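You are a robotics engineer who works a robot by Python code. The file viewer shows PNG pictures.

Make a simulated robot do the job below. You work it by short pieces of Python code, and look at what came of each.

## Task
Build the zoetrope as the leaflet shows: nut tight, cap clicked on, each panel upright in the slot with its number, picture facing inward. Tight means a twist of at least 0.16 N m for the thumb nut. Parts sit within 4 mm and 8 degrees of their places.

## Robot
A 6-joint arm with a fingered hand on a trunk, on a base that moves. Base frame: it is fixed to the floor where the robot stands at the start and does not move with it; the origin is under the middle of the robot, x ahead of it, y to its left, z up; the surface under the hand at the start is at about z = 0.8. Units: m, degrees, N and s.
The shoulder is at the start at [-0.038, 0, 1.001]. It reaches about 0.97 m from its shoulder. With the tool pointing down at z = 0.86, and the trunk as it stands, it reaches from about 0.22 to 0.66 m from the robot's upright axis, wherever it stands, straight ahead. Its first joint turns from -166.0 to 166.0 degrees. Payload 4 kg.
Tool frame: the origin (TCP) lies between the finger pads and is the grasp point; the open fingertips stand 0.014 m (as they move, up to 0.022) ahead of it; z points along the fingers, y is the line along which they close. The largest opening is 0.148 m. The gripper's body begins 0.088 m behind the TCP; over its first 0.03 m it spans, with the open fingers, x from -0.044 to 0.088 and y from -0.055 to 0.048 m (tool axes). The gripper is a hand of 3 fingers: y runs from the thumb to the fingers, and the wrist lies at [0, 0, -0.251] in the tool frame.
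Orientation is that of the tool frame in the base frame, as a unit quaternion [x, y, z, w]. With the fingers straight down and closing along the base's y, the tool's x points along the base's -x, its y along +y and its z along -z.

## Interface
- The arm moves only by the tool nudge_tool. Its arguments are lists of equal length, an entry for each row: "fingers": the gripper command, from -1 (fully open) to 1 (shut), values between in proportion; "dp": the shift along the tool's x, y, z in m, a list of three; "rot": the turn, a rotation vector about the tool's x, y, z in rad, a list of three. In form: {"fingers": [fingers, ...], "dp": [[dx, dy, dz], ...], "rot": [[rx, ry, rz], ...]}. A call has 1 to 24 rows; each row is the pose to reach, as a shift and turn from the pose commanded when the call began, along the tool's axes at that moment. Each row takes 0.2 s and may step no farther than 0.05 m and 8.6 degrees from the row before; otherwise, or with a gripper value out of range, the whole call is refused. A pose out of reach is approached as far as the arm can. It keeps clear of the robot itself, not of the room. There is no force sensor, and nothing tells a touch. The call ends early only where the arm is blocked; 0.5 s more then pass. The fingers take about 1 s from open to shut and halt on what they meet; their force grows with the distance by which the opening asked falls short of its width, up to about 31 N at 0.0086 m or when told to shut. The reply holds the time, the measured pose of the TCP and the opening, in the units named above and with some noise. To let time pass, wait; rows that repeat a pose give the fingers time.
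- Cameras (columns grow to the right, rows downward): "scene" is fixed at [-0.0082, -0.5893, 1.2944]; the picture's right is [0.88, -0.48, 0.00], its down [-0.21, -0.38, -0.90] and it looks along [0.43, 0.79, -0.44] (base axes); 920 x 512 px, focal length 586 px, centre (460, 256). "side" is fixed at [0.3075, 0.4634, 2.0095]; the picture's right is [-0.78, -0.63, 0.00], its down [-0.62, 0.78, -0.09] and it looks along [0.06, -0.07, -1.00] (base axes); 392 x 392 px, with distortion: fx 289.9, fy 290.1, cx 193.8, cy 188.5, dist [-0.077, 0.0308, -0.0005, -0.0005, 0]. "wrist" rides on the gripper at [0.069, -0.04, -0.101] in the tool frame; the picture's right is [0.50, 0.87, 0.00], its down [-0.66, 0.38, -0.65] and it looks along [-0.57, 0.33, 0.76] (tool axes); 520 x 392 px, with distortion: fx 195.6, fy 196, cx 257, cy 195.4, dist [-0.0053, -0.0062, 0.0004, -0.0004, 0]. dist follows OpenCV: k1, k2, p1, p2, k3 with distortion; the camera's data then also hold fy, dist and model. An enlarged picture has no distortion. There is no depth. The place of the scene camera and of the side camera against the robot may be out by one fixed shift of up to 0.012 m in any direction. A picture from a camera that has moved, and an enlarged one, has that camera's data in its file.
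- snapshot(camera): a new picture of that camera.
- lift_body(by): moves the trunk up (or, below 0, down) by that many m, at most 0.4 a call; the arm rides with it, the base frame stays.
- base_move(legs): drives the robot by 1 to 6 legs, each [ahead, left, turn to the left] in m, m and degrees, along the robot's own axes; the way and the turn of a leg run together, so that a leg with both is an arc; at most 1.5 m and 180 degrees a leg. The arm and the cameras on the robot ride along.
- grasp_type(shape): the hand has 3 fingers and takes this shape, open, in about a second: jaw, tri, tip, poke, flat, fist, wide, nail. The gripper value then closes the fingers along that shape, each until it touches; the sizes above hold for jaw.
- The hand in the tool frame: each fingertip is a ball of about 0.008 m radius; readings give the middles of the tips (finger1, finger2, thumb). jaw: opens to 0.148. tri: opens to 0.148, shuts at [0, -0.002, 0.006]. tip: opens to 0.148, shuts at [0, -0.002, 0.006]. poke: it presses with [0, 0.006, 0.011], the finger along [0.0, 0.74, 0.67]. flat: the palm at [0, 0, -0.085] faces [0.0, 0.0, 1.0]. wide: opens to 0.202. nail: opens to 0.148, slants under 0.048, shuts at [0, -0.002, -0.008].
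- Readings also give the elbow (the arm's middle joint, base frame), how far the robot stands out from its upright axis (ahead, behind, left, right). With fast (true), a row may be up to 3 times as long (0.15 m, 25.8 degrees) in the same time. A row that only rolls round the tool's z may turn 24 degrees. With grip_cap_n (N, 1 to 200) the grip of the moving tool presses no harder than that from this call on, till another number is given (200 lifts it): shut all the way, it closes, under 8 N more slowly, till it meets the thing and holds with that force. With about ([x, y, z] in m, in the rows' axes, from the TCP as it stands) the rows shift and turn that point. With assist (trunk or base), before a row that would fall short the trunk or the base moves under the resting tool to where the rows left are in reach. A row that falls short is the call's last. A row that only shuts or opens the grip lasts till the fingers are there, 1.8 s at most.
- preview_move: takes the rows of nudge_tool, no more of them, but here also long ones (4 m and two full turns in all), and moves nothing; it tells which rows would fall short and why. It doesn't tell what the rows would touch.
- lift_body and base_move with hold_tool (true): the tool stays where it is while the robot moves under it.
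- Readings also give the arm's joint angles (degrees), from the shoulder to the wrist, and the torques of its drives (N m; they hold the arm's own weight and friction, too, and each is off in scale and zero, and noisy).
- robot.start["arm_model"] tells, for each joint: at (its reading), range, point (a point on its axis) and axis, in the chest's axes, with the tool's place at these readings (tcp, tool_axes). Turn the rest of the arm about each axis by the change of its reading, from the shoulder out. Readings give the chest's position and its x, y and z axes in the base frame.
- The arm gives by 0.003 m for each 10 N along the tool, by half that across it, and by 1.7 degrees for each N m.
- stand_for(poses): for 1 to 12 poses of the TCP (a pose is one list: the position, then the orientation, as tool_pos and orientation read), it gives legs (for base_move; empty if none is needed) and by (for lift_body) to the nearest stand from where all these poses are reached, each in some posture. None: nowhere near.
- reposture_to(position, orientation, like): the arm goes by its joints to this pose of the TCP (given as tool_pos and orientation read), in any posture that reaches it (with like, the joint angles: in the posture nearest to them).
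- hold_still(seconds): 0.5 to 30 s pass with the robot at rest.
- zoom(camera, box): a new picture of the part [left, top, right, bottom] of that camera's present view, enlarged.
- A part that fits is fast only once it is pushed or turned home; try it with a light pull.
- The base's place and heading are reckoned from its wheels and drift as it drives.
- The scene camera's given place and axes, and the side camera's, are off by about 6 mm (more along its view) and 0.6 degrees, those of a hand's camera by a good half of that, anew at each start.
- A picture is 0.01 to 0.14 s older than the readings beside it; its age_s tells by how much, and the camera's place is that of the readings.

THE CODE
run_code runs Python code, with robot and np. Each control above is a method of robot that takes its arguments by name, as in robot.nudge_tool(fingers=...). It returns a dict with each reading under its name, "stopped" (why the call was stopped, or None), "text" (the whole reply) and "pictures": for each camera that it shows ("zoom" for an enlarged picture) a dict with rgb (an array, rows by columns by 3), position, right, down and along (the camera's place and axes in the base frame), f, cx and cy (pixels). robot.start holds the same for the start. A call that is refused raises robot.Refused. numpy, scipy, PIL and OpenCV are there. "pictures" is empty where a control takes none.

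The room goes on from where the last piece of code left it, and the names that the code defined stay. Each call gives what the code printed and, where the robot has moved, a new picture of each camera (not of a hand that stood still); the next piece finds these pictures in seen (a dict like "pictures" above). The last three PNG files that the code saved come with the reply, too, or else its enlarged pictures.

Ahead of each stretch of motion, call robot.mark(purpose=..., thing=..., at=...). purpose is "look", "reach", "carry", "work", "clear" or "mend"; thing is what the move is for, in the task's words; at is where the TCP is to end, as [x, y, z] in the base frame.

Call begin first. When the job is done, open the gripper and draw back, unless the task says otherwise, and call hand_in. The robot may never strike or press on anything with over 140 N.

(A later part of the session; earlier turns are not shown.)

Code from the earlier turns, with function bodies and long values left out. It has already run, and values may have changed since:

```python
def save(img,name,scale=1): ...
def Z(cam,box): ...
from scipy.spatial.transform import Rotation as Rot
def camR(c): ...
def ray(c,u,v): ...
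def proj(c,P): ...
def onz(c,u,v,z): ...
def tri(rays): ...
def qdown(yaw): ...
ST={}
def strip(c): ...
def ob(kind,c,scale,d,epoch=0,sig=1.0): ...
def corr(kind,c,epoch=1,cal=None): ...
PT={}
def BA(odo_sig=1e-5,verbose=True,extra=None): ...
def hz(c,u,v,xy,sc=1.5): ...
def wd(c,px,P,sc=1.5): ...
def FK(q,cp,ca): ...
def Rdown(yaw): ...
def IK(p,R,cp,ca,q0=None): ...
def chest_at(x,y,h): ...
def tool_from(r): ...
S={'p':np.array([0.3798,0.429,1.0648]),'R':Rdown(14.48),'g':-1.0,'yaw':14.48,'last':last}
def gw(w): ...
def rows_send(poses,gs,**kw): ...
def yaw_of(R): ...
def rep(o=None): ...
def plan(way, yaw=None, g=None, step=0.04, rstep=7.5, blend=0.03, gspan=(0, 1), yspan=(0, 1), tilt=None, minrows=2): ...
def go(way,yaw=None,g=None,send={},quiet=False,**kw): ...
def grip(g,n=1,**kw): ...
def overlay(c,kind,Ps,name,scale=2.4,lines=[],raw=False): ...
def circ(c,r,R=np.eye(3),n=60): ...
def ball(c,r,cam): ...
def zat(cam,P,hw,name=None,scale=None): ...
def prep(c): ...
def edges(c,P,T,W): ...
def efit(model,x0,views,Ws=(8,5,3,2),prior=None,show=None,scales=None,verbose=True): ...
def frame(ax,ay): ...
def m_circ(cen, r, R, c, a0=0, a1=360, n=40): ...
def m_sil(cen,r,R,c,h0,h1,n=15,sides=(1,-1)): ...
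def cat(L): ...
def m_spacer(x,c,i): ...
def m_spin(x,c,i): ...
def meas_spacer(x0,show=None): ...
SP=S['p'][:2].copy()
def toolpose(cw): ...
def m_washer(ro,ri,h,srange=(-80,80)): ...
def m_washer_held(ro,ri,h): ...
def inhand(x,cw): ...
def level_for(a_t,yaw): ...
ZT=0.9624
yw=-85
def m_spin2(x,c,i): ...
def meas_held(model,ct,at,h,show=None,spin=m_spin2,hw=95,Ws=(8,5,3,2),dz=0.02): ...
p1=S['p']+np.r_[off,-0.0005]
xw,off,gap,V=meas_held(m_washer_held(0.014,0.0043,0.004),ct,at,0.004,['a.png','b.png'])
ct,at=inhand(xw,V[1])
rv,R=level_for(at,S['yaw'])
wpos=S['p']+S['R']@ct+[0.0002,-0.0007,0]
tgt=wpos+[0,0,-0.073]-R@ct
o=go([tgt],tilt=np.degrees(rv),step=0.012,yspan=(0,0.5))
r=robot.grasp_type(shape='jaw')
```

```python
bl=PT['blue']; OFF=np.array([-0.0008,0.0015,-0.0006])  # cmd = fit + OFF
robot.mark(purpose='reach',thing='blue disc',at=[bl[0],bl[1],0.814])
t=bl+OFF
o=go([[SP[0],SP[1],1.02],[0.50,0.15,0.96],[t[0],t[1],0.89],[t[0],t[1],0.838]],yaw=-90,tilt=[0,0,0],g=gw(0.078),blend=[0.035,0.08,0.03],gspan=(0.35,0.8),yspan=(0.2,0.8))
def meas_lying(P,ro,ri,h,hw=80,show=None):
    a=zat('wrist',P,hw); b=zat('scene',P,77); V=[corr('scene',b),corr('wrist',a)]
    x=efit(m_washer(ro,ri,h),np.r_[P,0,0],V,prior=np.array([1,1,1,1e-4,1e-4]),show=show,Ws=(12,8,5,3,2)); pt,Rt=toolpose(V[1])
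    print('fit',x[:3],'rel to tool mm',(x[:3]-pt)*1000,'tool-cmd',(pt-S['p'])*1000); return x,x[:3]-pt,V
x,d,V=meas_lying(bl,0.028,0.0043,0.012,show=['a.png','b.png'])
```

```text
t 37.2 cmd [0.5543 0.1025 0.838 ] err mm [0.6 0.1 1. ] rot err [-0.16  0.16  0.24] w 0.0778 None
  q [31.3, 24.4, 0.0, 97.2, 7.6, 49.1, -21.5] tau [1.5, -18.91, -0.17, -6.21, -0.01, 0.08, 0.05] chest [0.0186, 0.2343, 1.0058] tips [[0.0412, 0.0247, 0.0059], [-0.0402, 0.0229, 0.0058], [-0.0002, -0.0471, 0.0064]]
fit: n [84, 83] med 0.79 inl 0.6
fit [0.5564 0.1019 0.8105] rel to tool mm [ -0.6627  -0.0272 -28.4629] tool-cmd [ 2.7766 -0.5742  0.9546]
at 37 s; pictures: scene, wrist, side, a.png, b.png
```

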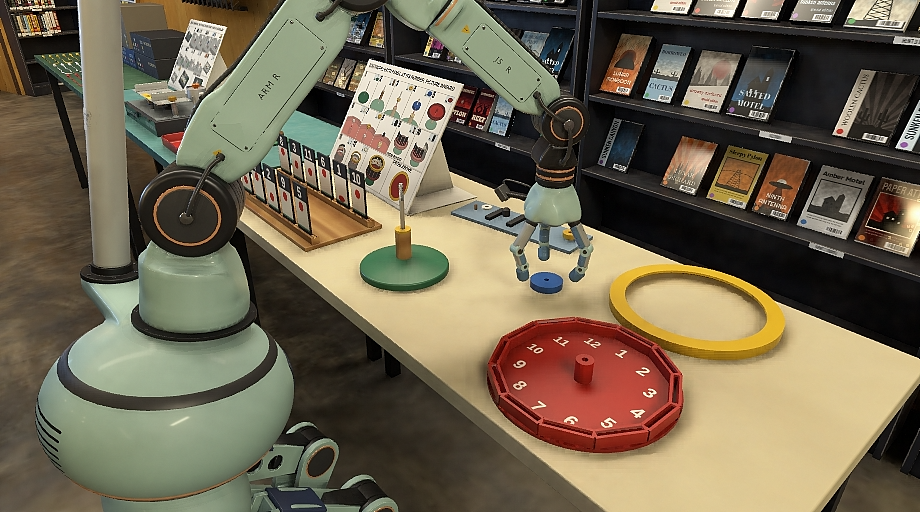

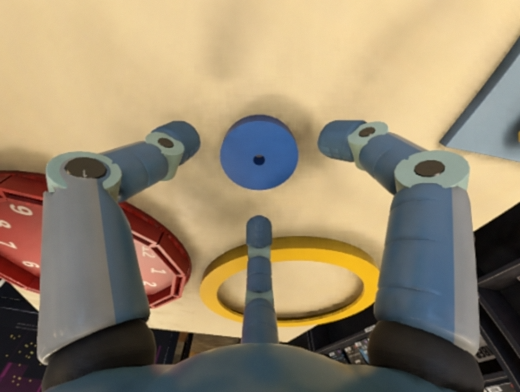

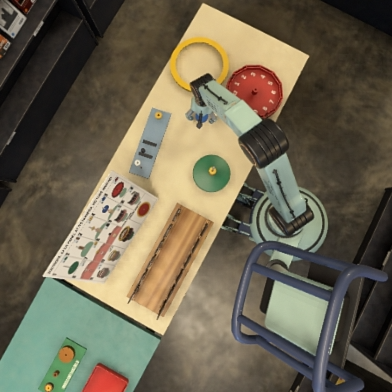

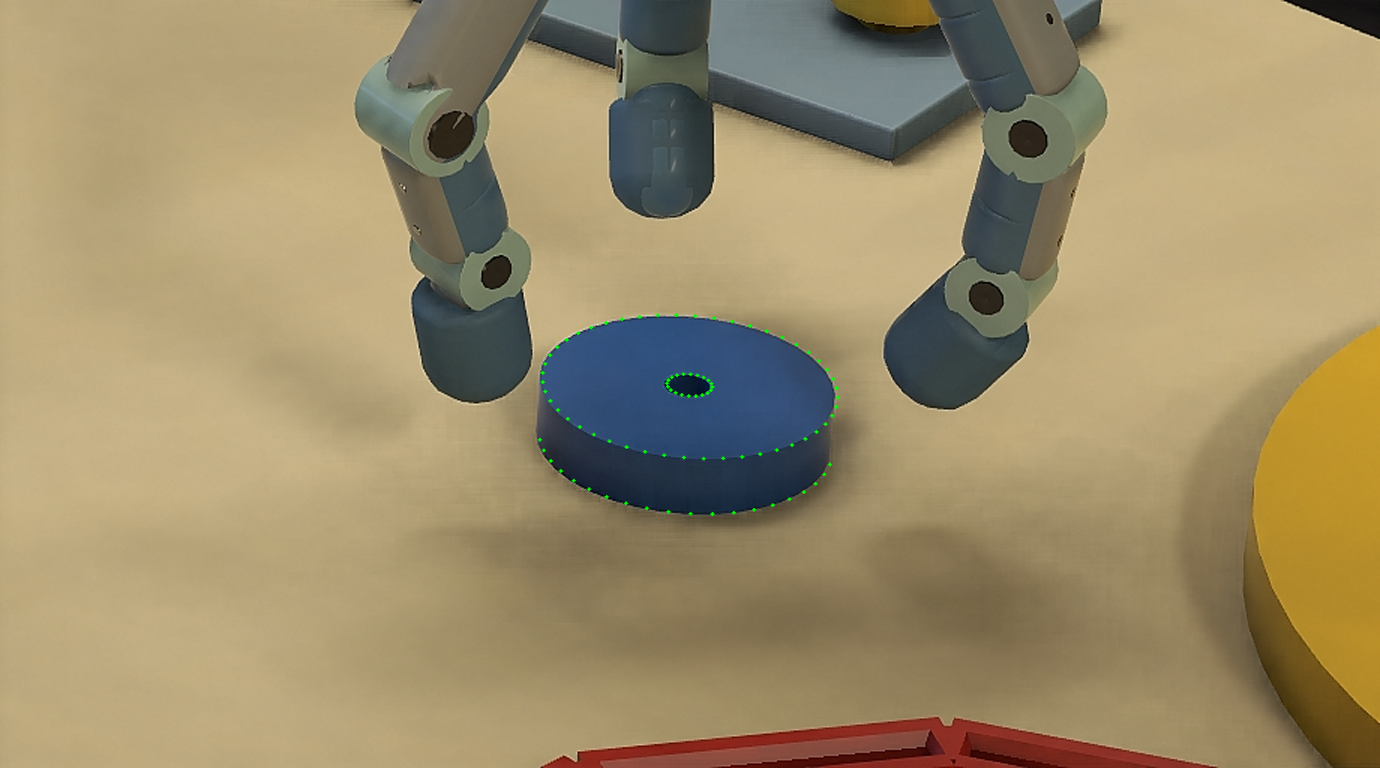

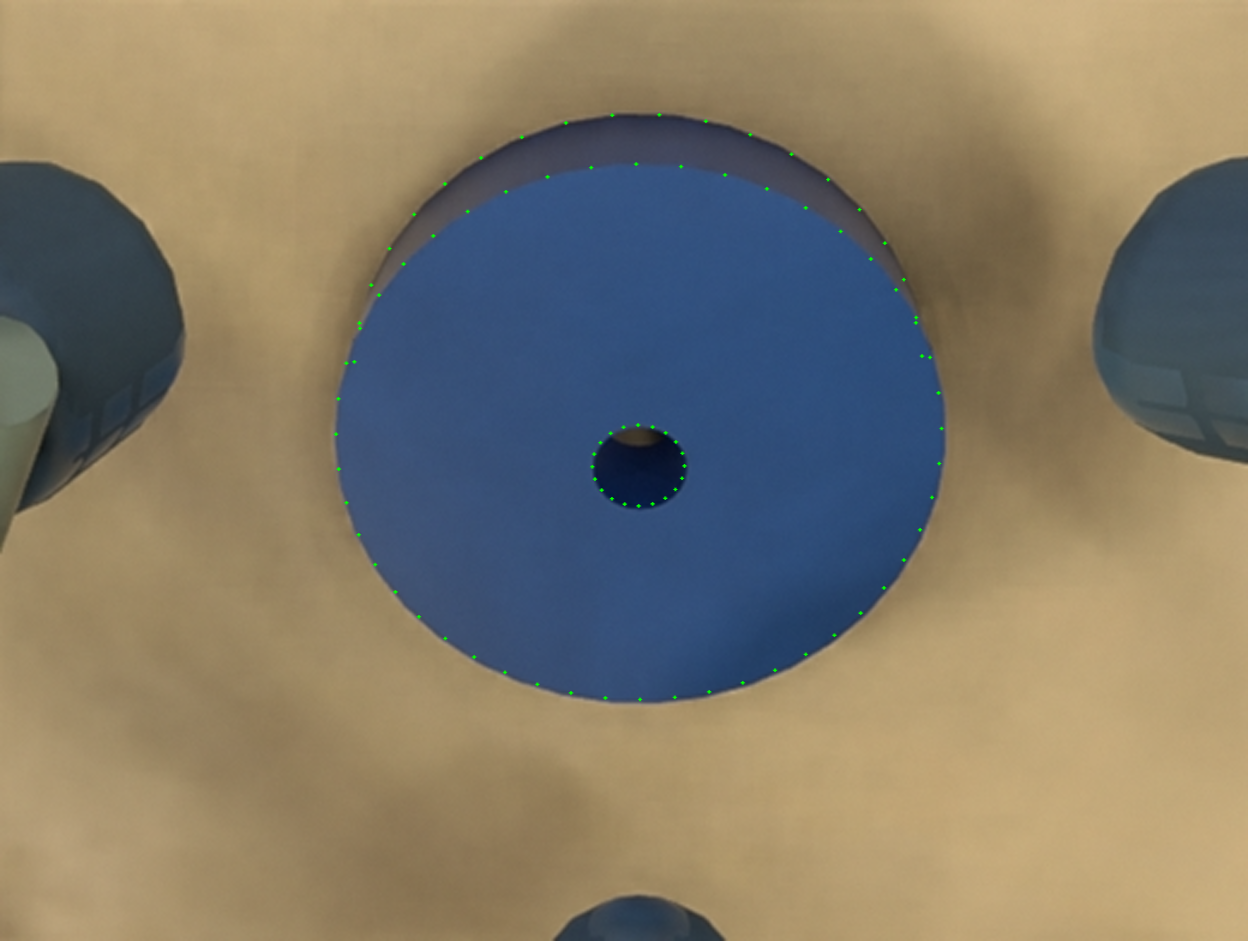

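```python
o=go([S['p']+[d[0],d[1],-0.0252]],g=gw(0.068),step=0.012)
o=grip(1.0,grip_cap_n=12)
a=zat('scene',S['p'],77,'a.png')
robot.mark(purpose='carry',thing='blue disc',at=[SP[0],SP[1],0.896])
o=go([[S['p'][0],S['p'][1],0.88],[0.44,0.21,1.01],[SP[0],SP[1],1.01],[SP[0],SP[1],ZT+0.0153+0.005]],yaw=-85,blend=[0.04,0.06,0.02],yspan=(0.2,0.8))
def m_disc_held(ro,ri,h):
    def m(x,c,i):
        R=frame(x[3],x[4]); cen=x[:3]
        if c['rgb'].shape[1]>800:
            return cat([m_circ(cen,ro,R,c,-35,35,16),m_circ(cen,ro,R,c,120,160,8),m_circ(cen,ro,R,c,200,240,8),m_circ(cen,ri,R,c,n=16),m_circ(cen-R[:,2]*h,ro,R,c,-35,35,16)])
        return cat([m_circ(cen,ro,R,c,-40,40,20),m_circ(cen,ro,R,c,95,160,14),m_circ(cen,ro,R,c,200,265,14),m_circ(cen,ri,R,c,n=24),m_circ(cen-R[:,2]*h,ro,R,c,-35,35,16)])
    return m
x,off,gap,V=meas_held(m_disc_held(0.028,0.0043,0.012),np.array([0,0,0.0035]),np.array([0,0,-1.]),0.012,['b.png','c.png'],Ws=(12,8,5,3,2))
```

```text
t 38.4 cmd [0.5537 0.1025 0.8128] err mm [0.1 0.  1.3] rot err [-0.08  0.08  0.24] w 0.0666 None
  q [31.1, 26.5, 0.0, 98.2, 8.0, 45.8, -21.9] tau [1.51, -16.03, 0.16, -3.61, 0.07, -0.04, -0.07] chest [0.0184, 0.2343, 1.0059] tips [[0.0351, 0.0198, 0.0049], [-0.0353, 0.0199, 0.0048], [0.0002, -0.0406, 0.0062]]
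t 39.1 cmd [0.5537 0.1025 0.8128] err mm [0.3 0.1 1.7] rot err [ 0.08 -0.08  0.16] w 0.0547 None
  q [31.1, 26.4, 0.0, 98.3, 8.3, 45.6, -22.2] tau [1.1, -14.63, 0.08, -3.88, -0.26, 0.28, 0.03] chest [0.0183, 0.2344, 1.0058] tips [[0.0322, 0.0173, 0.0062], [-0.0311, 0.0182, 0.0057], [0.0006, -0.0349, 0.0059]]
t 41.8 cmd [0.3659 0.2746 0.9827] err mm [-1.6  0.4 -0.2] rot err [-0.01  0.16  0.03] w 0.0492 None
  q [10.3, -16.5, 0.0, 126.1, 2.3, 59.4, -1.9] tau [0.36, -7.12, -0.37, -7.19, 0.05, 0.13, -0.05] chest [0.0188, 0.2343, 1.0058] tips [[0.0292, 0.0173, 0.0051], [-0.0276, 0.0167, 0.0054], [0.0007, -0.0296, 0.0062]]
fit: n [62, 88] med 0.2 inl 0.97
fit: n [50, 14] med 0.17 inl 1.0
bottom [0.3672 0.2742 0.9673] gap mm 4.2 tilt [0.0196 0.4489] spindle [0.3671 0.273  0.004  0.0039] offset mm [-0.1388 -1.2669] in hand (array([0.0011, 0.001 , 0.0029]), array([-0.0018,  0.0075, -1.    ]))
at 42 s; pictures: scene, wrist, side, a.png, b.png, c.png
```

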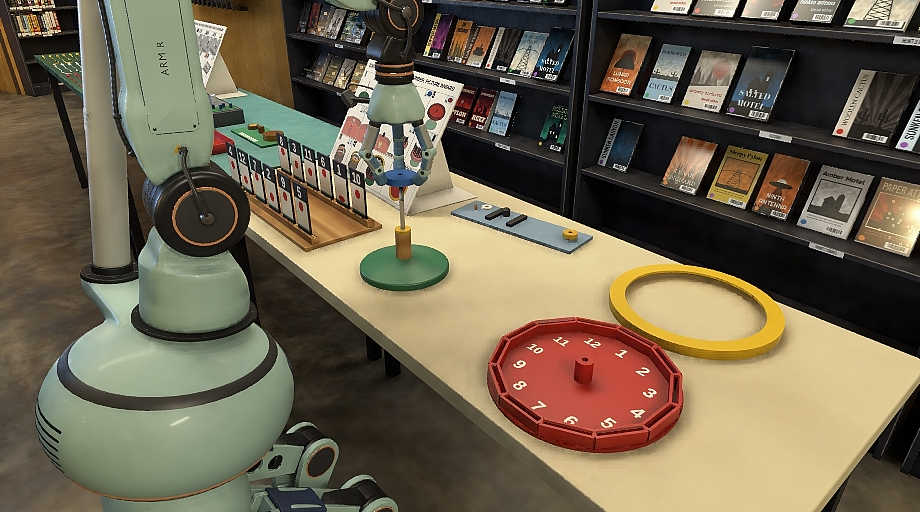

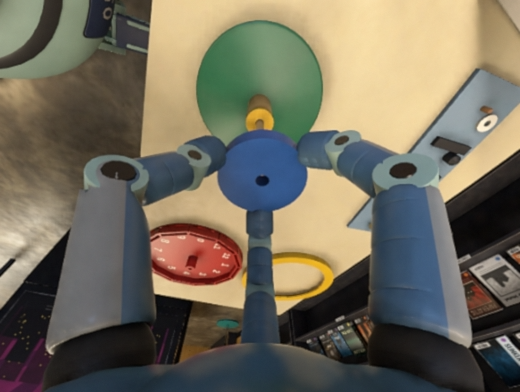

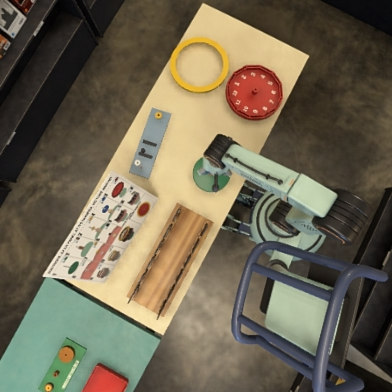

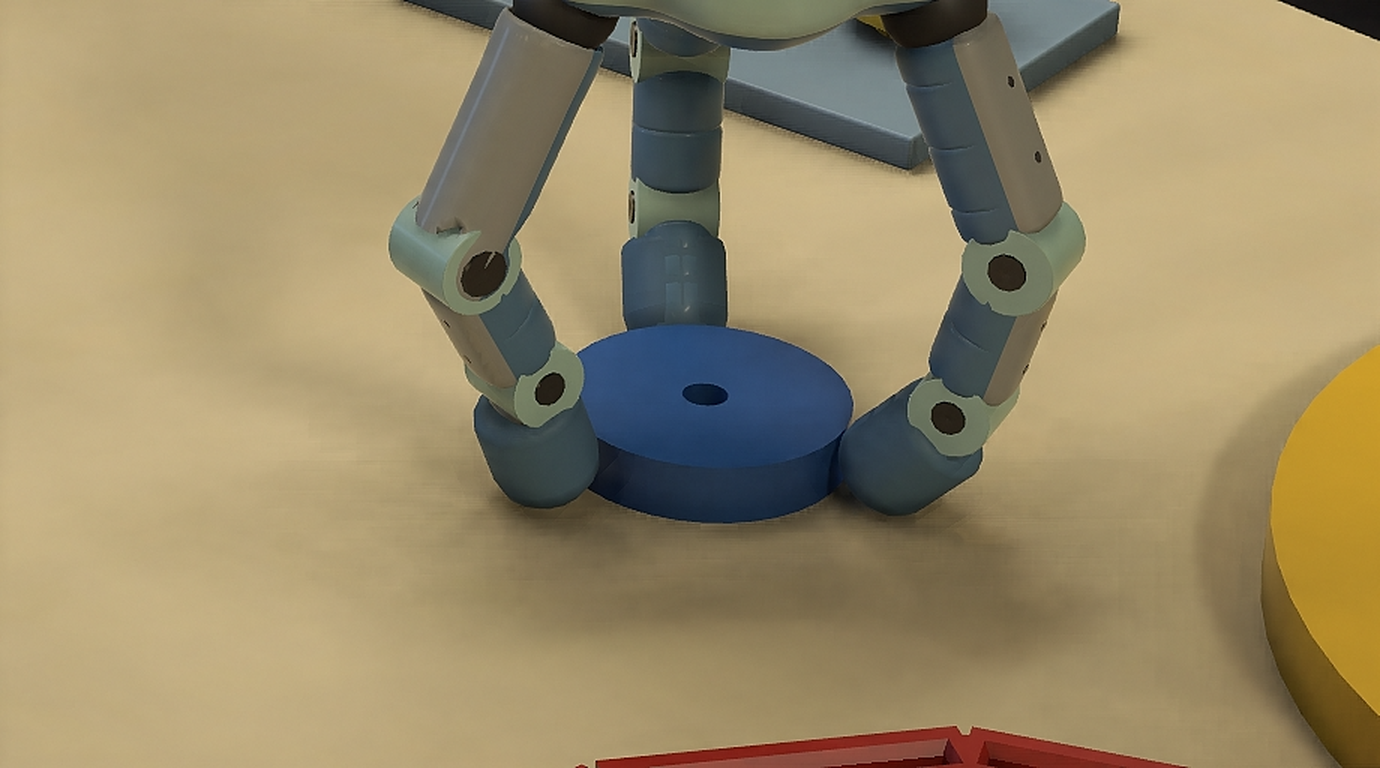

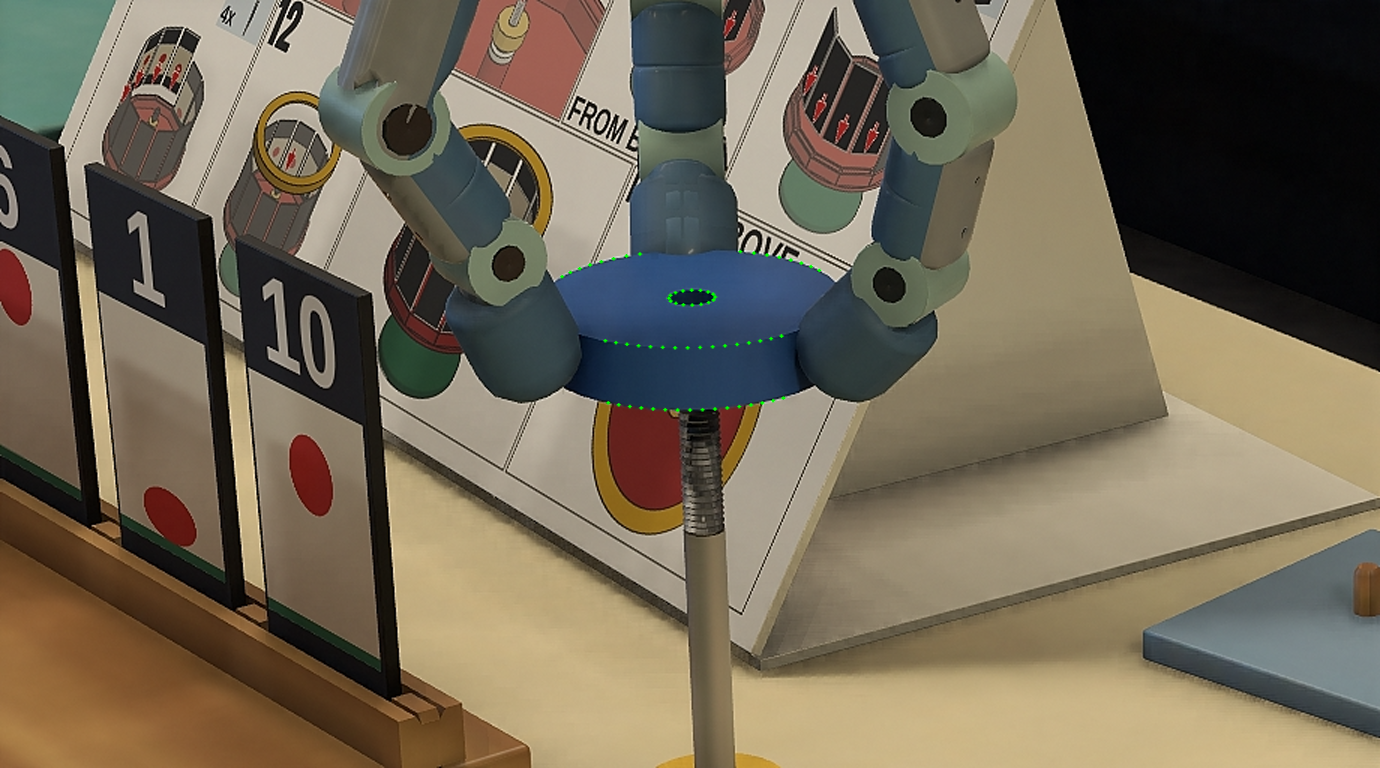

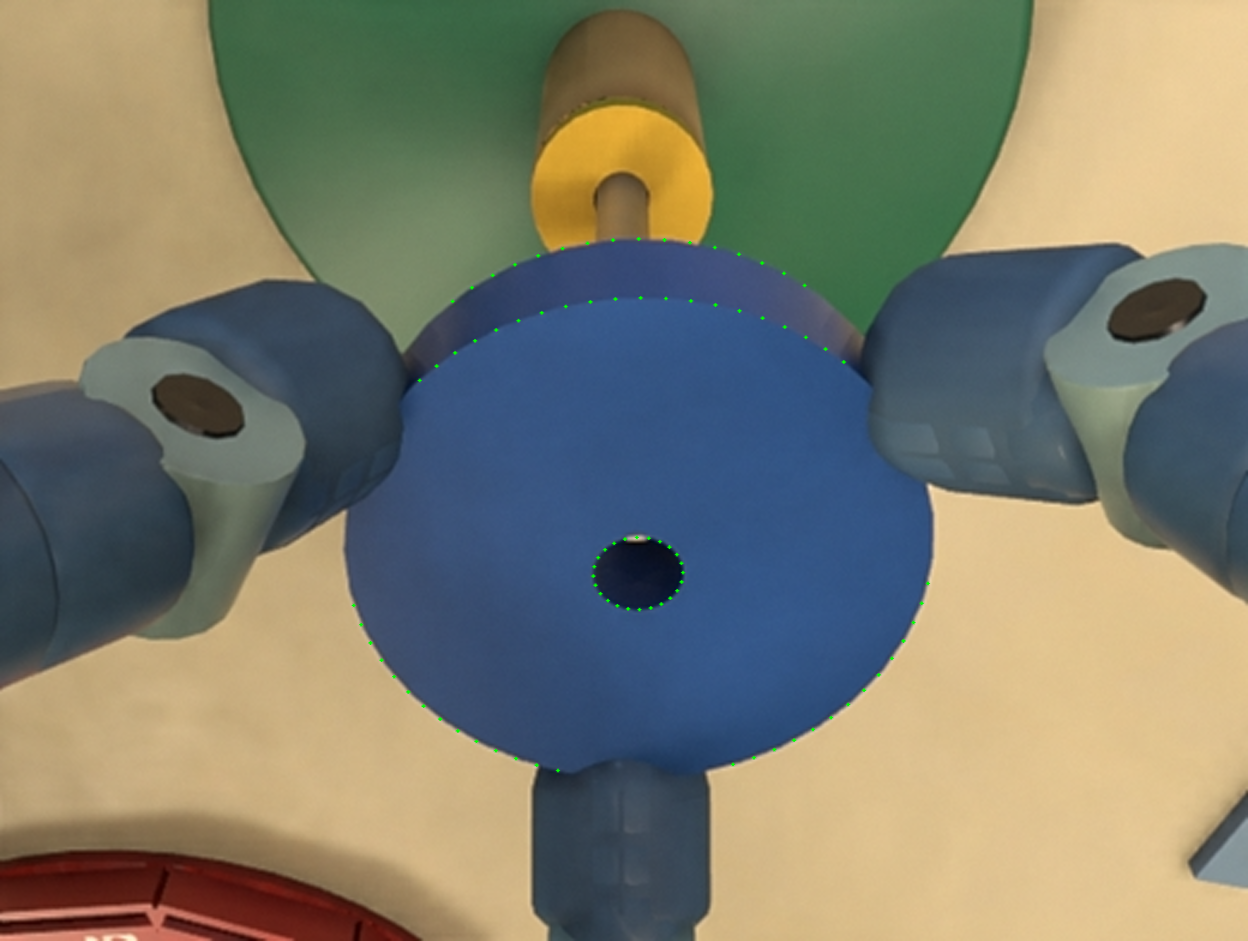

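```python
ct,at=inhand(x,V[1])
def thread(off,gap,depth):
    p1=S['p']+np.r_[off,-(gap-0.002)]
    zs=[0,-0.001,-0.003]+list(np.arange(-0.006,-depth-0.002-1e-6,-0.004))
    o=rows_send([(p1+[0,0,z],S['R']) for z in zs],[1.0]*len(zs)); rep(o); return o
o=thread(off,gap,0.009)
x,off,gap,V=meas_held(m_disc_held(0.028,0.0043,0.012),ct,at,0.012,['b.png','c.png'])
```

```text
t 43.1 cmd [0.3658 0.2733 0.9705] err mm [-1.5 -0.6 -0.2] rot err [-0.01  0.16  0.03] w 0.0488 None
  q [10.8, -15.7, 0.0, 127.5, 2.6, 57.2, -2.6] tau [0.42, -7.33, -0.08, -6.11, -0.38, 0.03, -0.03] chest [0.0186, 0.2345, 1.0058] tips [[0.0289, 0.0172, 0.0063], [-0.0276, 0.0167, 0.0054], [0.0007, -0.0296, 0.0062]]
fit: n [63, 88] med 0.21 inl 1.0
fit: n [50, 4] med 0.17 inl 1.0
bottom [0.3671 0.2719 0.9559] gap mm -7.2 tilt [-0.0858  0.2384] spindle [0.367  0.2727 0.004  0.0041] offset mm [-0.0801  0.8775] in hand (array([0.0008, 0.0013, 0.0035]), array([ 0.0042,  0.0042, -1.    ]))
at 43 s; pictures: scene, wrist, side, b.png, c.png
```

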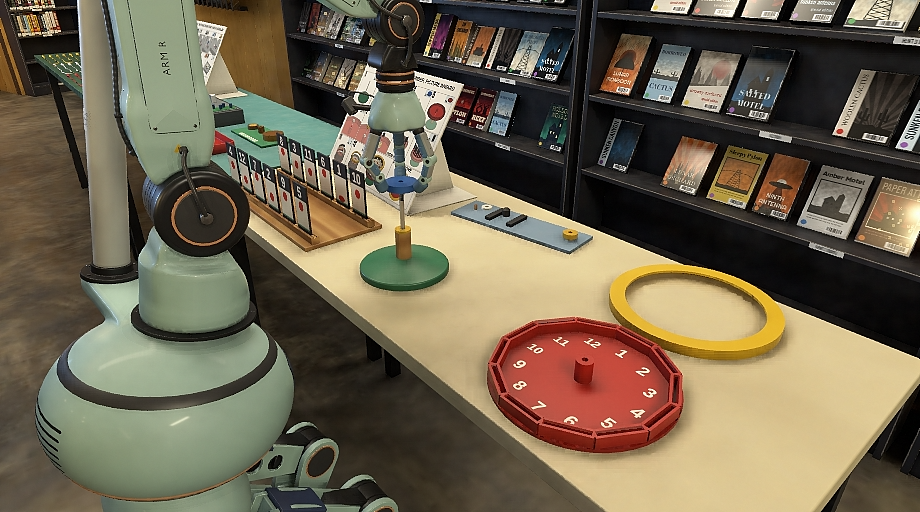

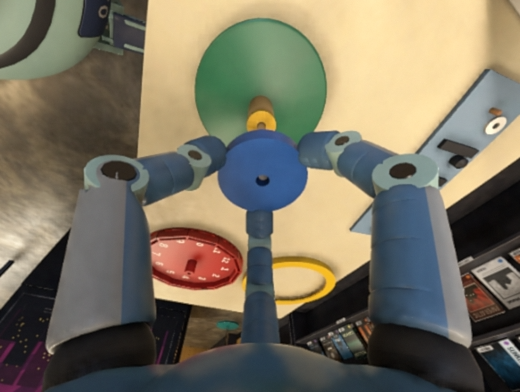

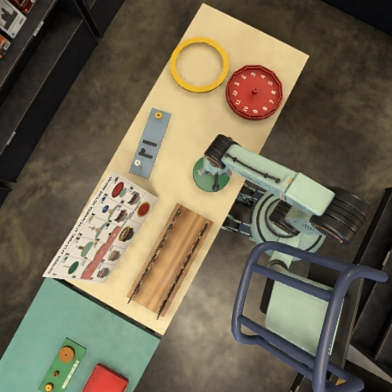

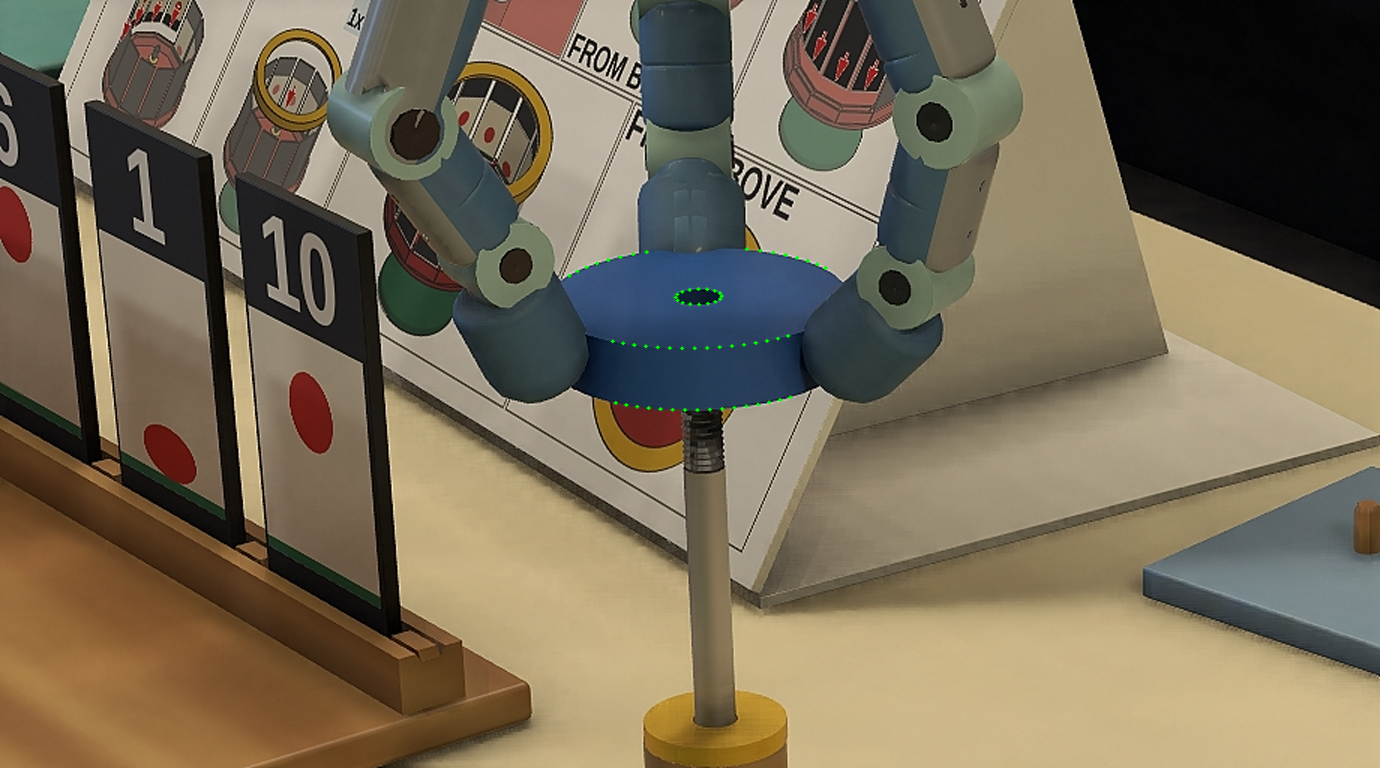

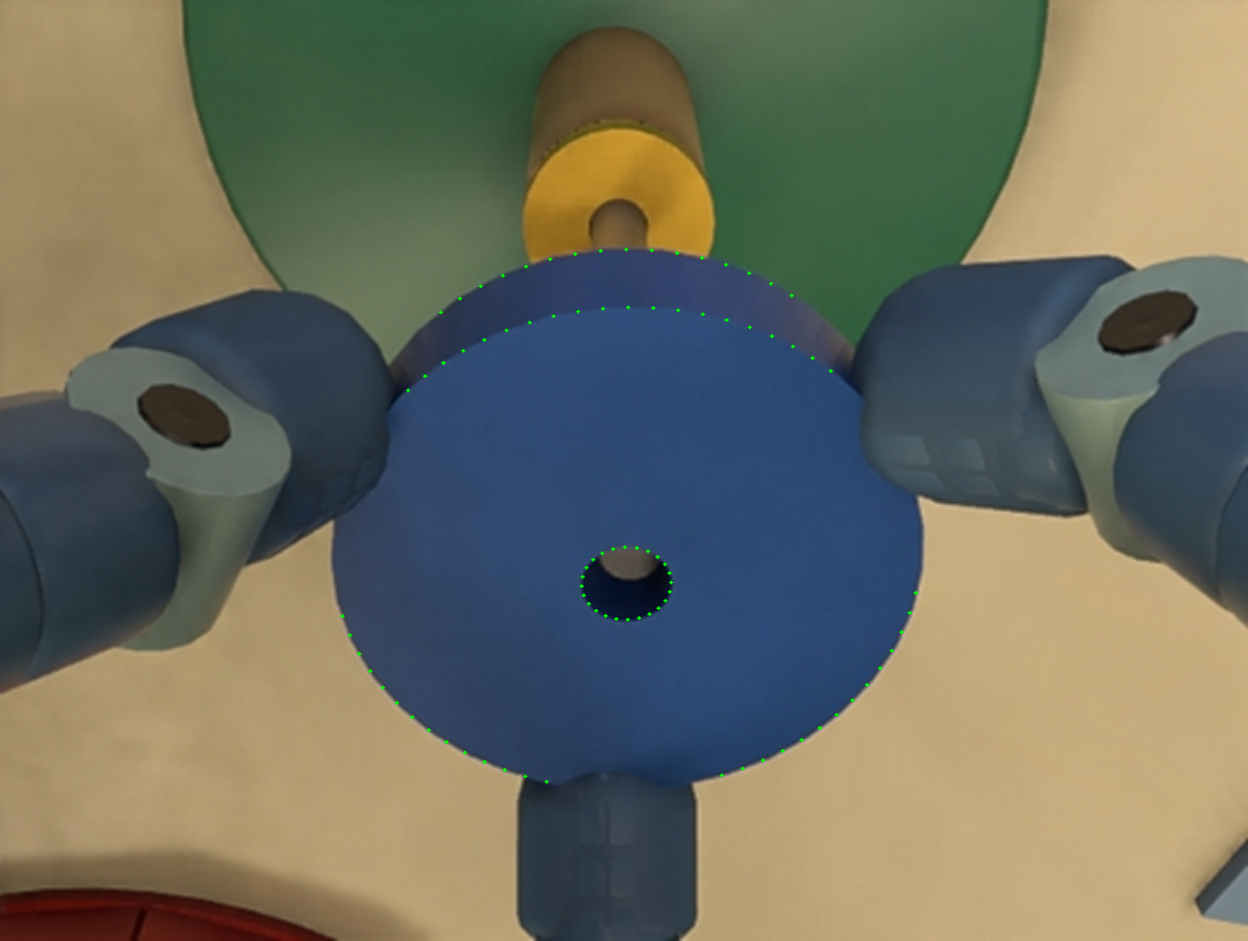

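```python
o=go([S['p']+[0,0.0006,-0.006],S['p']+[0,0.0006,-0.0748]],step=0.014,blend=0.002)
robot.mark(purpose='clear',thing='blue disc',at=[SP[0],SP[1],1.02])
o=grip(gw(0.075))
b=zat('scene',[0.367,0.274,0.89],77,'a.png')
ST['drumS']=zat('scene',PT['hub']-[0,0,0.02],125,'b.png'); ST['drumT']=zat('side',PT['hub']-[0,0,0.02],34,'c.png')
print({k:PT[k] for k in PT if k[0]=='d' or k=='hub'})
```

```text
t 44.9 cmd [0.3658 0.2739 0.8957] err mm [ 0.6 -1.6  1.7] rot err [-0.01  0.16  0.03] w 0.0494 None
  q [10.3, -8.5, 0.0, 134.1, 3.0, 43.4, -2.8] tau [0.62, -9.35, -0.2, -5.57, -0.16, -0.08, 0.0] chest [0.0186, 0.2344, 1.0058] tips [[0.0298, 0.0158, 0.0058], [-0.0276, 0.0167, 0.0054], [0.0007, -0.0296, 0.0062]]
t 46.1 cmd [0.3658 0.2739 0.8957] err mm [ 0.7 -1.9  1.9] rot err [-0.01  0.16  0.03] w 0.0751 None
  q [10.3, -8.5, 0.0, 134.1, 3.0, 43.4, -2.9] tau [0.06, -9.07, -0.11, -5.81, 0.0, 0.05, -0.03] chest [0.0187, 0.2343, 1.0058] tips [[0.0397, 0.0229, 0.0055], [-0.0389, 0.0224, 0.0062], [0.0005, -0.0458, 0.0058]]
{'d1': array([ 0.5556, -0.1379,  0.8209]), 'd10': array([ 0.4508, -0.0164,  0.8209]), 'd11': array([ 0.5064, -0.0354,  0.8209]), 'd12': array([ 0.5448, -0.0808,  0.8209]), 'd2': array([ 0.5356, -0.1937,  0.8209]), 'd3': array([ 0.491 , -0.2312,  0.8208]), 'd8': array([ 0.3498, -0.0663,  0.8209]), 'd9': array([ 0.3936, -0.0278,  0.8209]), 'hub': array([ 0.442 , -0.1295,  0.8363])}
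at 46 s; pictures: scene, wrist, side, a.png, b.png, c.png
```

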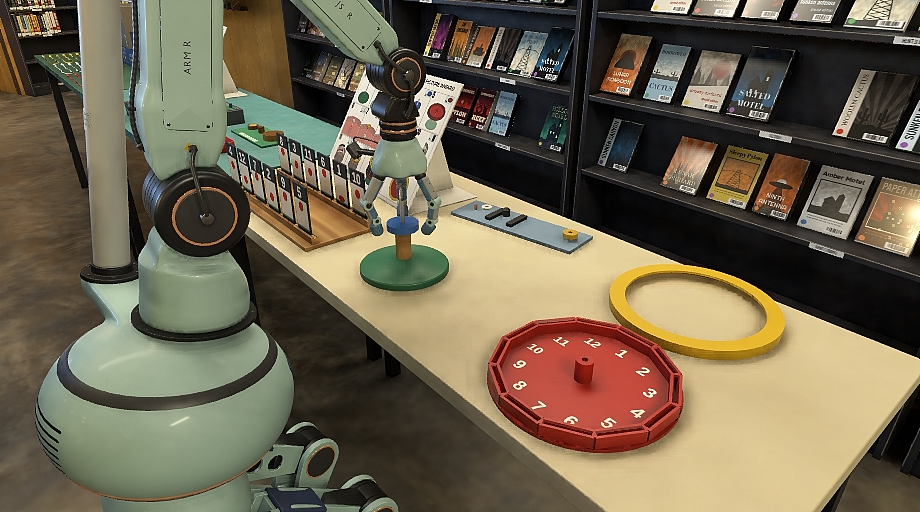

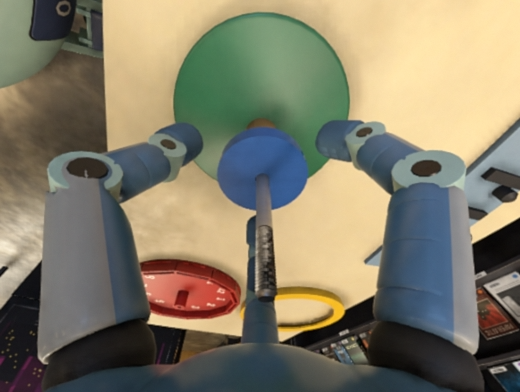

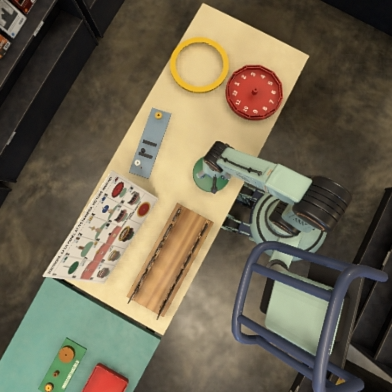

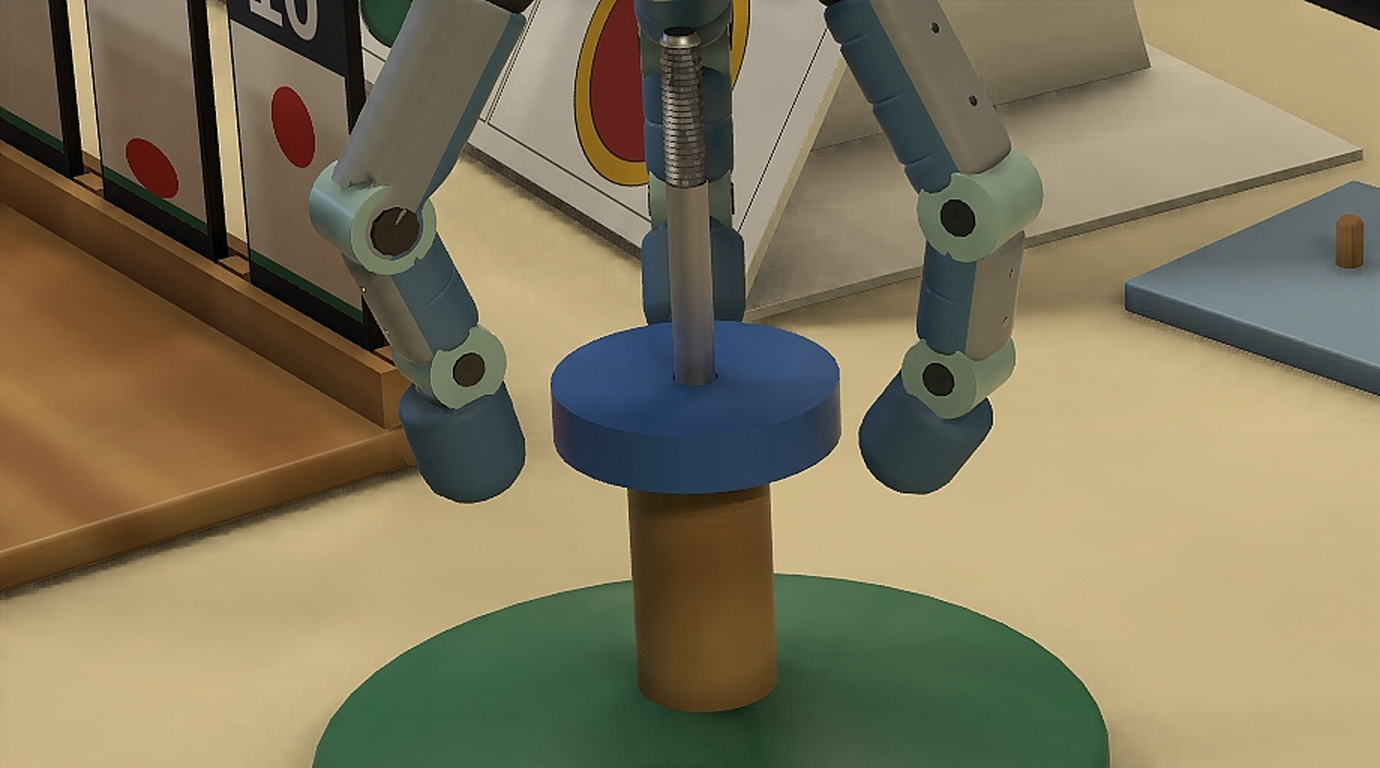

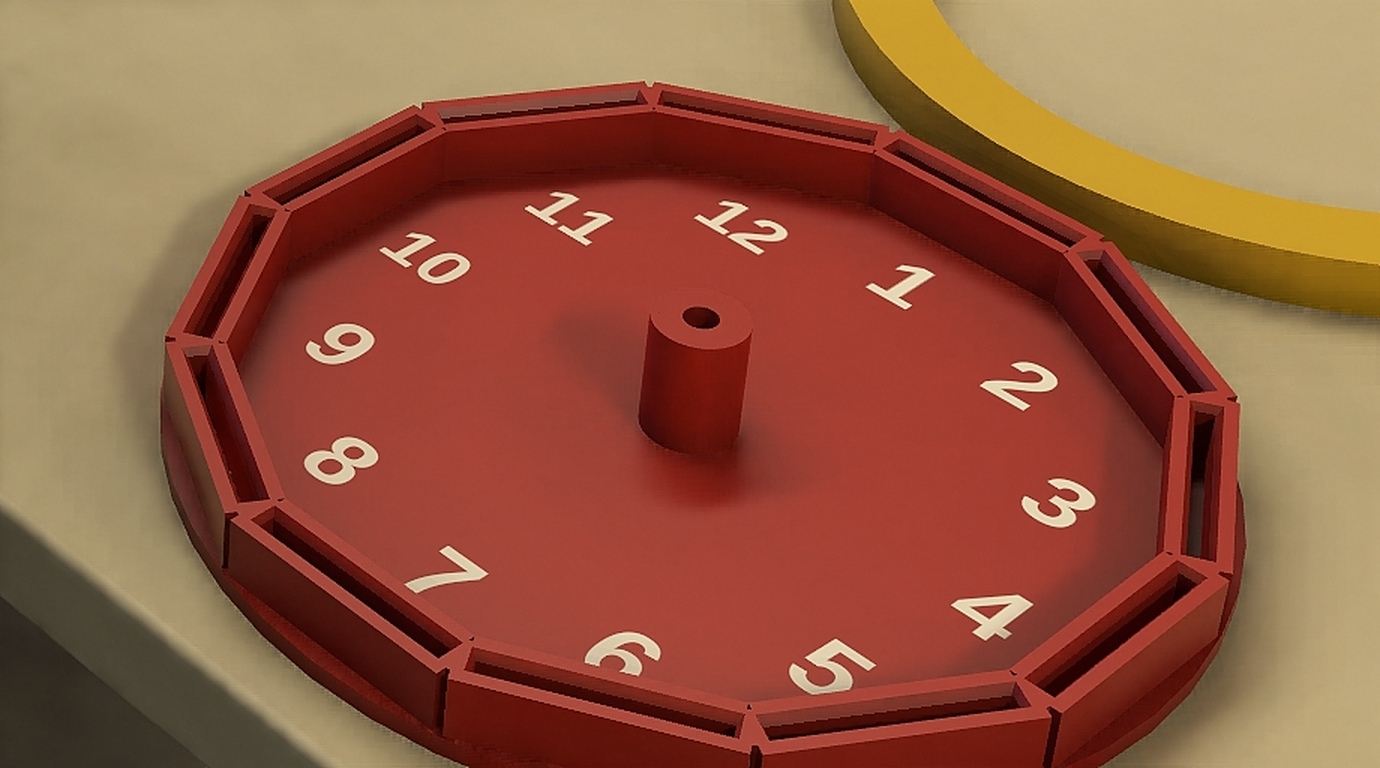

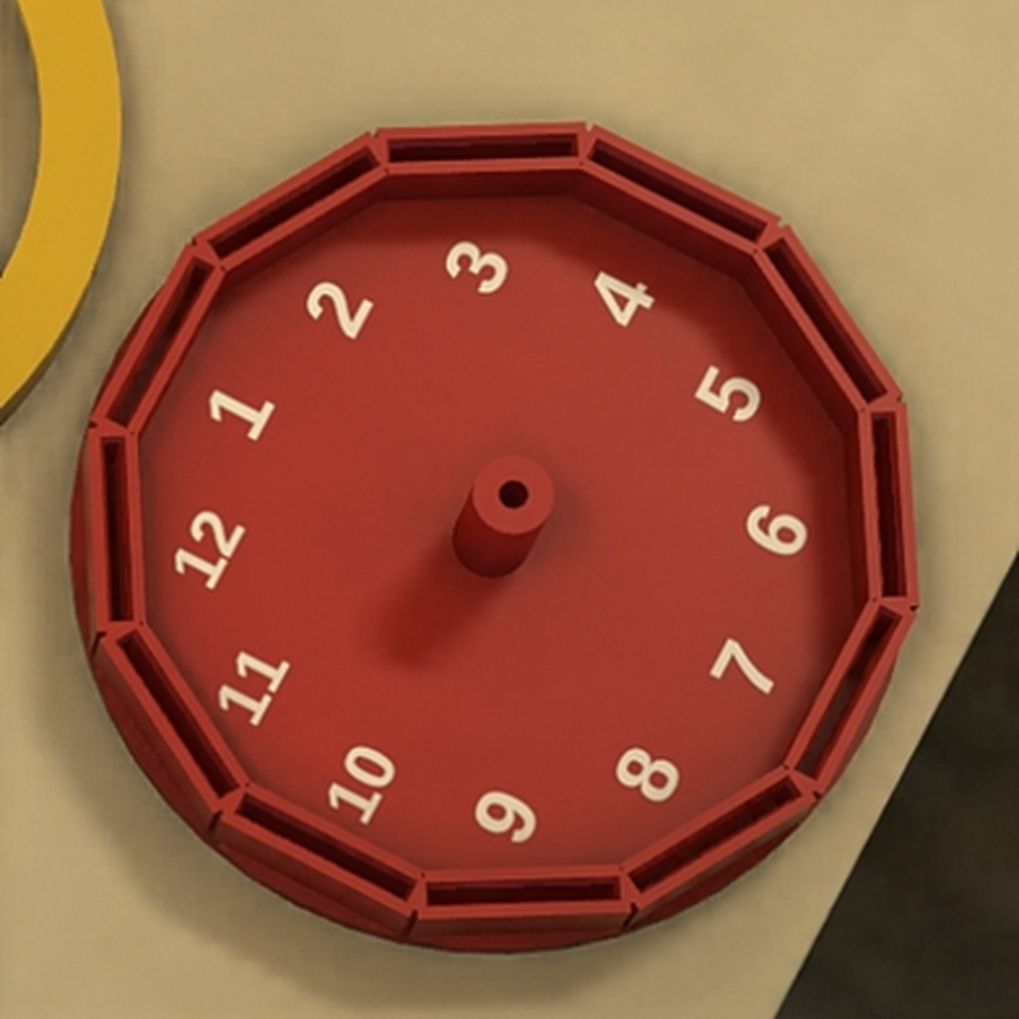

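```python
def drumR(x): return frame(x[3],x[4])@Rot.from_euler('z',x[5]).as_matrix()   # x[:3]: centre at rim-top level, x[5]: azimuth of slot 1
def m_lines(cen,R,ap,slots,half=0.022,n=7,dz=0.0):
    P=[];T=[]
    for k in slots:
        a=-np.radians(30)*(k-1); e=np.array([np.cos(a),np.sin(a),0]); t=np.array([-np.sin(a),np.cos(a),0])
        s=np.linspace(-half,half,n); P.append(e*ap+s[:,None]*t+[0,0,dz]); T.append(np.tile(t,(n,1)))
    return cen+np.vstack(P)@R.T,np.vstack(T)@R.T
def m_ends(cen,R,ap,slots,L,w=0.002,n=3):
    P=[];T=[]
    for k in slots:
        a=-np.radians(30)*(k-1); e=np.array([np.cos(a),np.sin(a),0]); t=np.array([-np.sin(a),np.cos(a),0])
        for sg in(1,-1):
            s=np.linspace(-w,w,n); P.append(e*(ap+s[:,None])+sg*L*t); T.append(np.tile(e,(n,1)))
    return cen+np.vstack(P)@R.T,np.vstack(T)@R.T
ALL=list(range(1,13))
def m_drum_dims(x,c,i):
    R=drumR(x); cen=x[:3]
    L=[m_lines(cen,R,a,ALL) for a in x[6:10]]+[m_circ(cen+R[:,2]*x[10],0.0043,R,c,n=16),m_circ(cen+R[:,2]*x[10],0.012,R,c,-80,80,16),m_ends(cen,R,(x[7]+x[8])/2,ALL,x[11])]
    return cat(L)
V=[corr('scene',ST['drumS']),corr('side',ST['drumT']),corr('wrist',ST['w_hub'],0)]
x0=np.r_[PT['hub'][:2],0.8209,0,0,np.radians(10.5),0.1100,0.1122,0.1190,0.1212,0.0154,0.0275]
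xd=efit(m_drum_dims,x0,V[:2],Ws=(3,2,2,1.5),show=['a.png','b.png']); print(xd,np.degrees(xd[3:6]))
```

```text
fit: n [440, 433] med 0.19 inl 0.99
[ 0.4424 -0.1292  0.8208 -0.0026  0.0017  0.1843  0.1115  0.1115  0.1189  0.1225  0.015   0.0287] [-0.1509  0.0946 10.5592]
at 46 s; pictures: a.png, b.png
```

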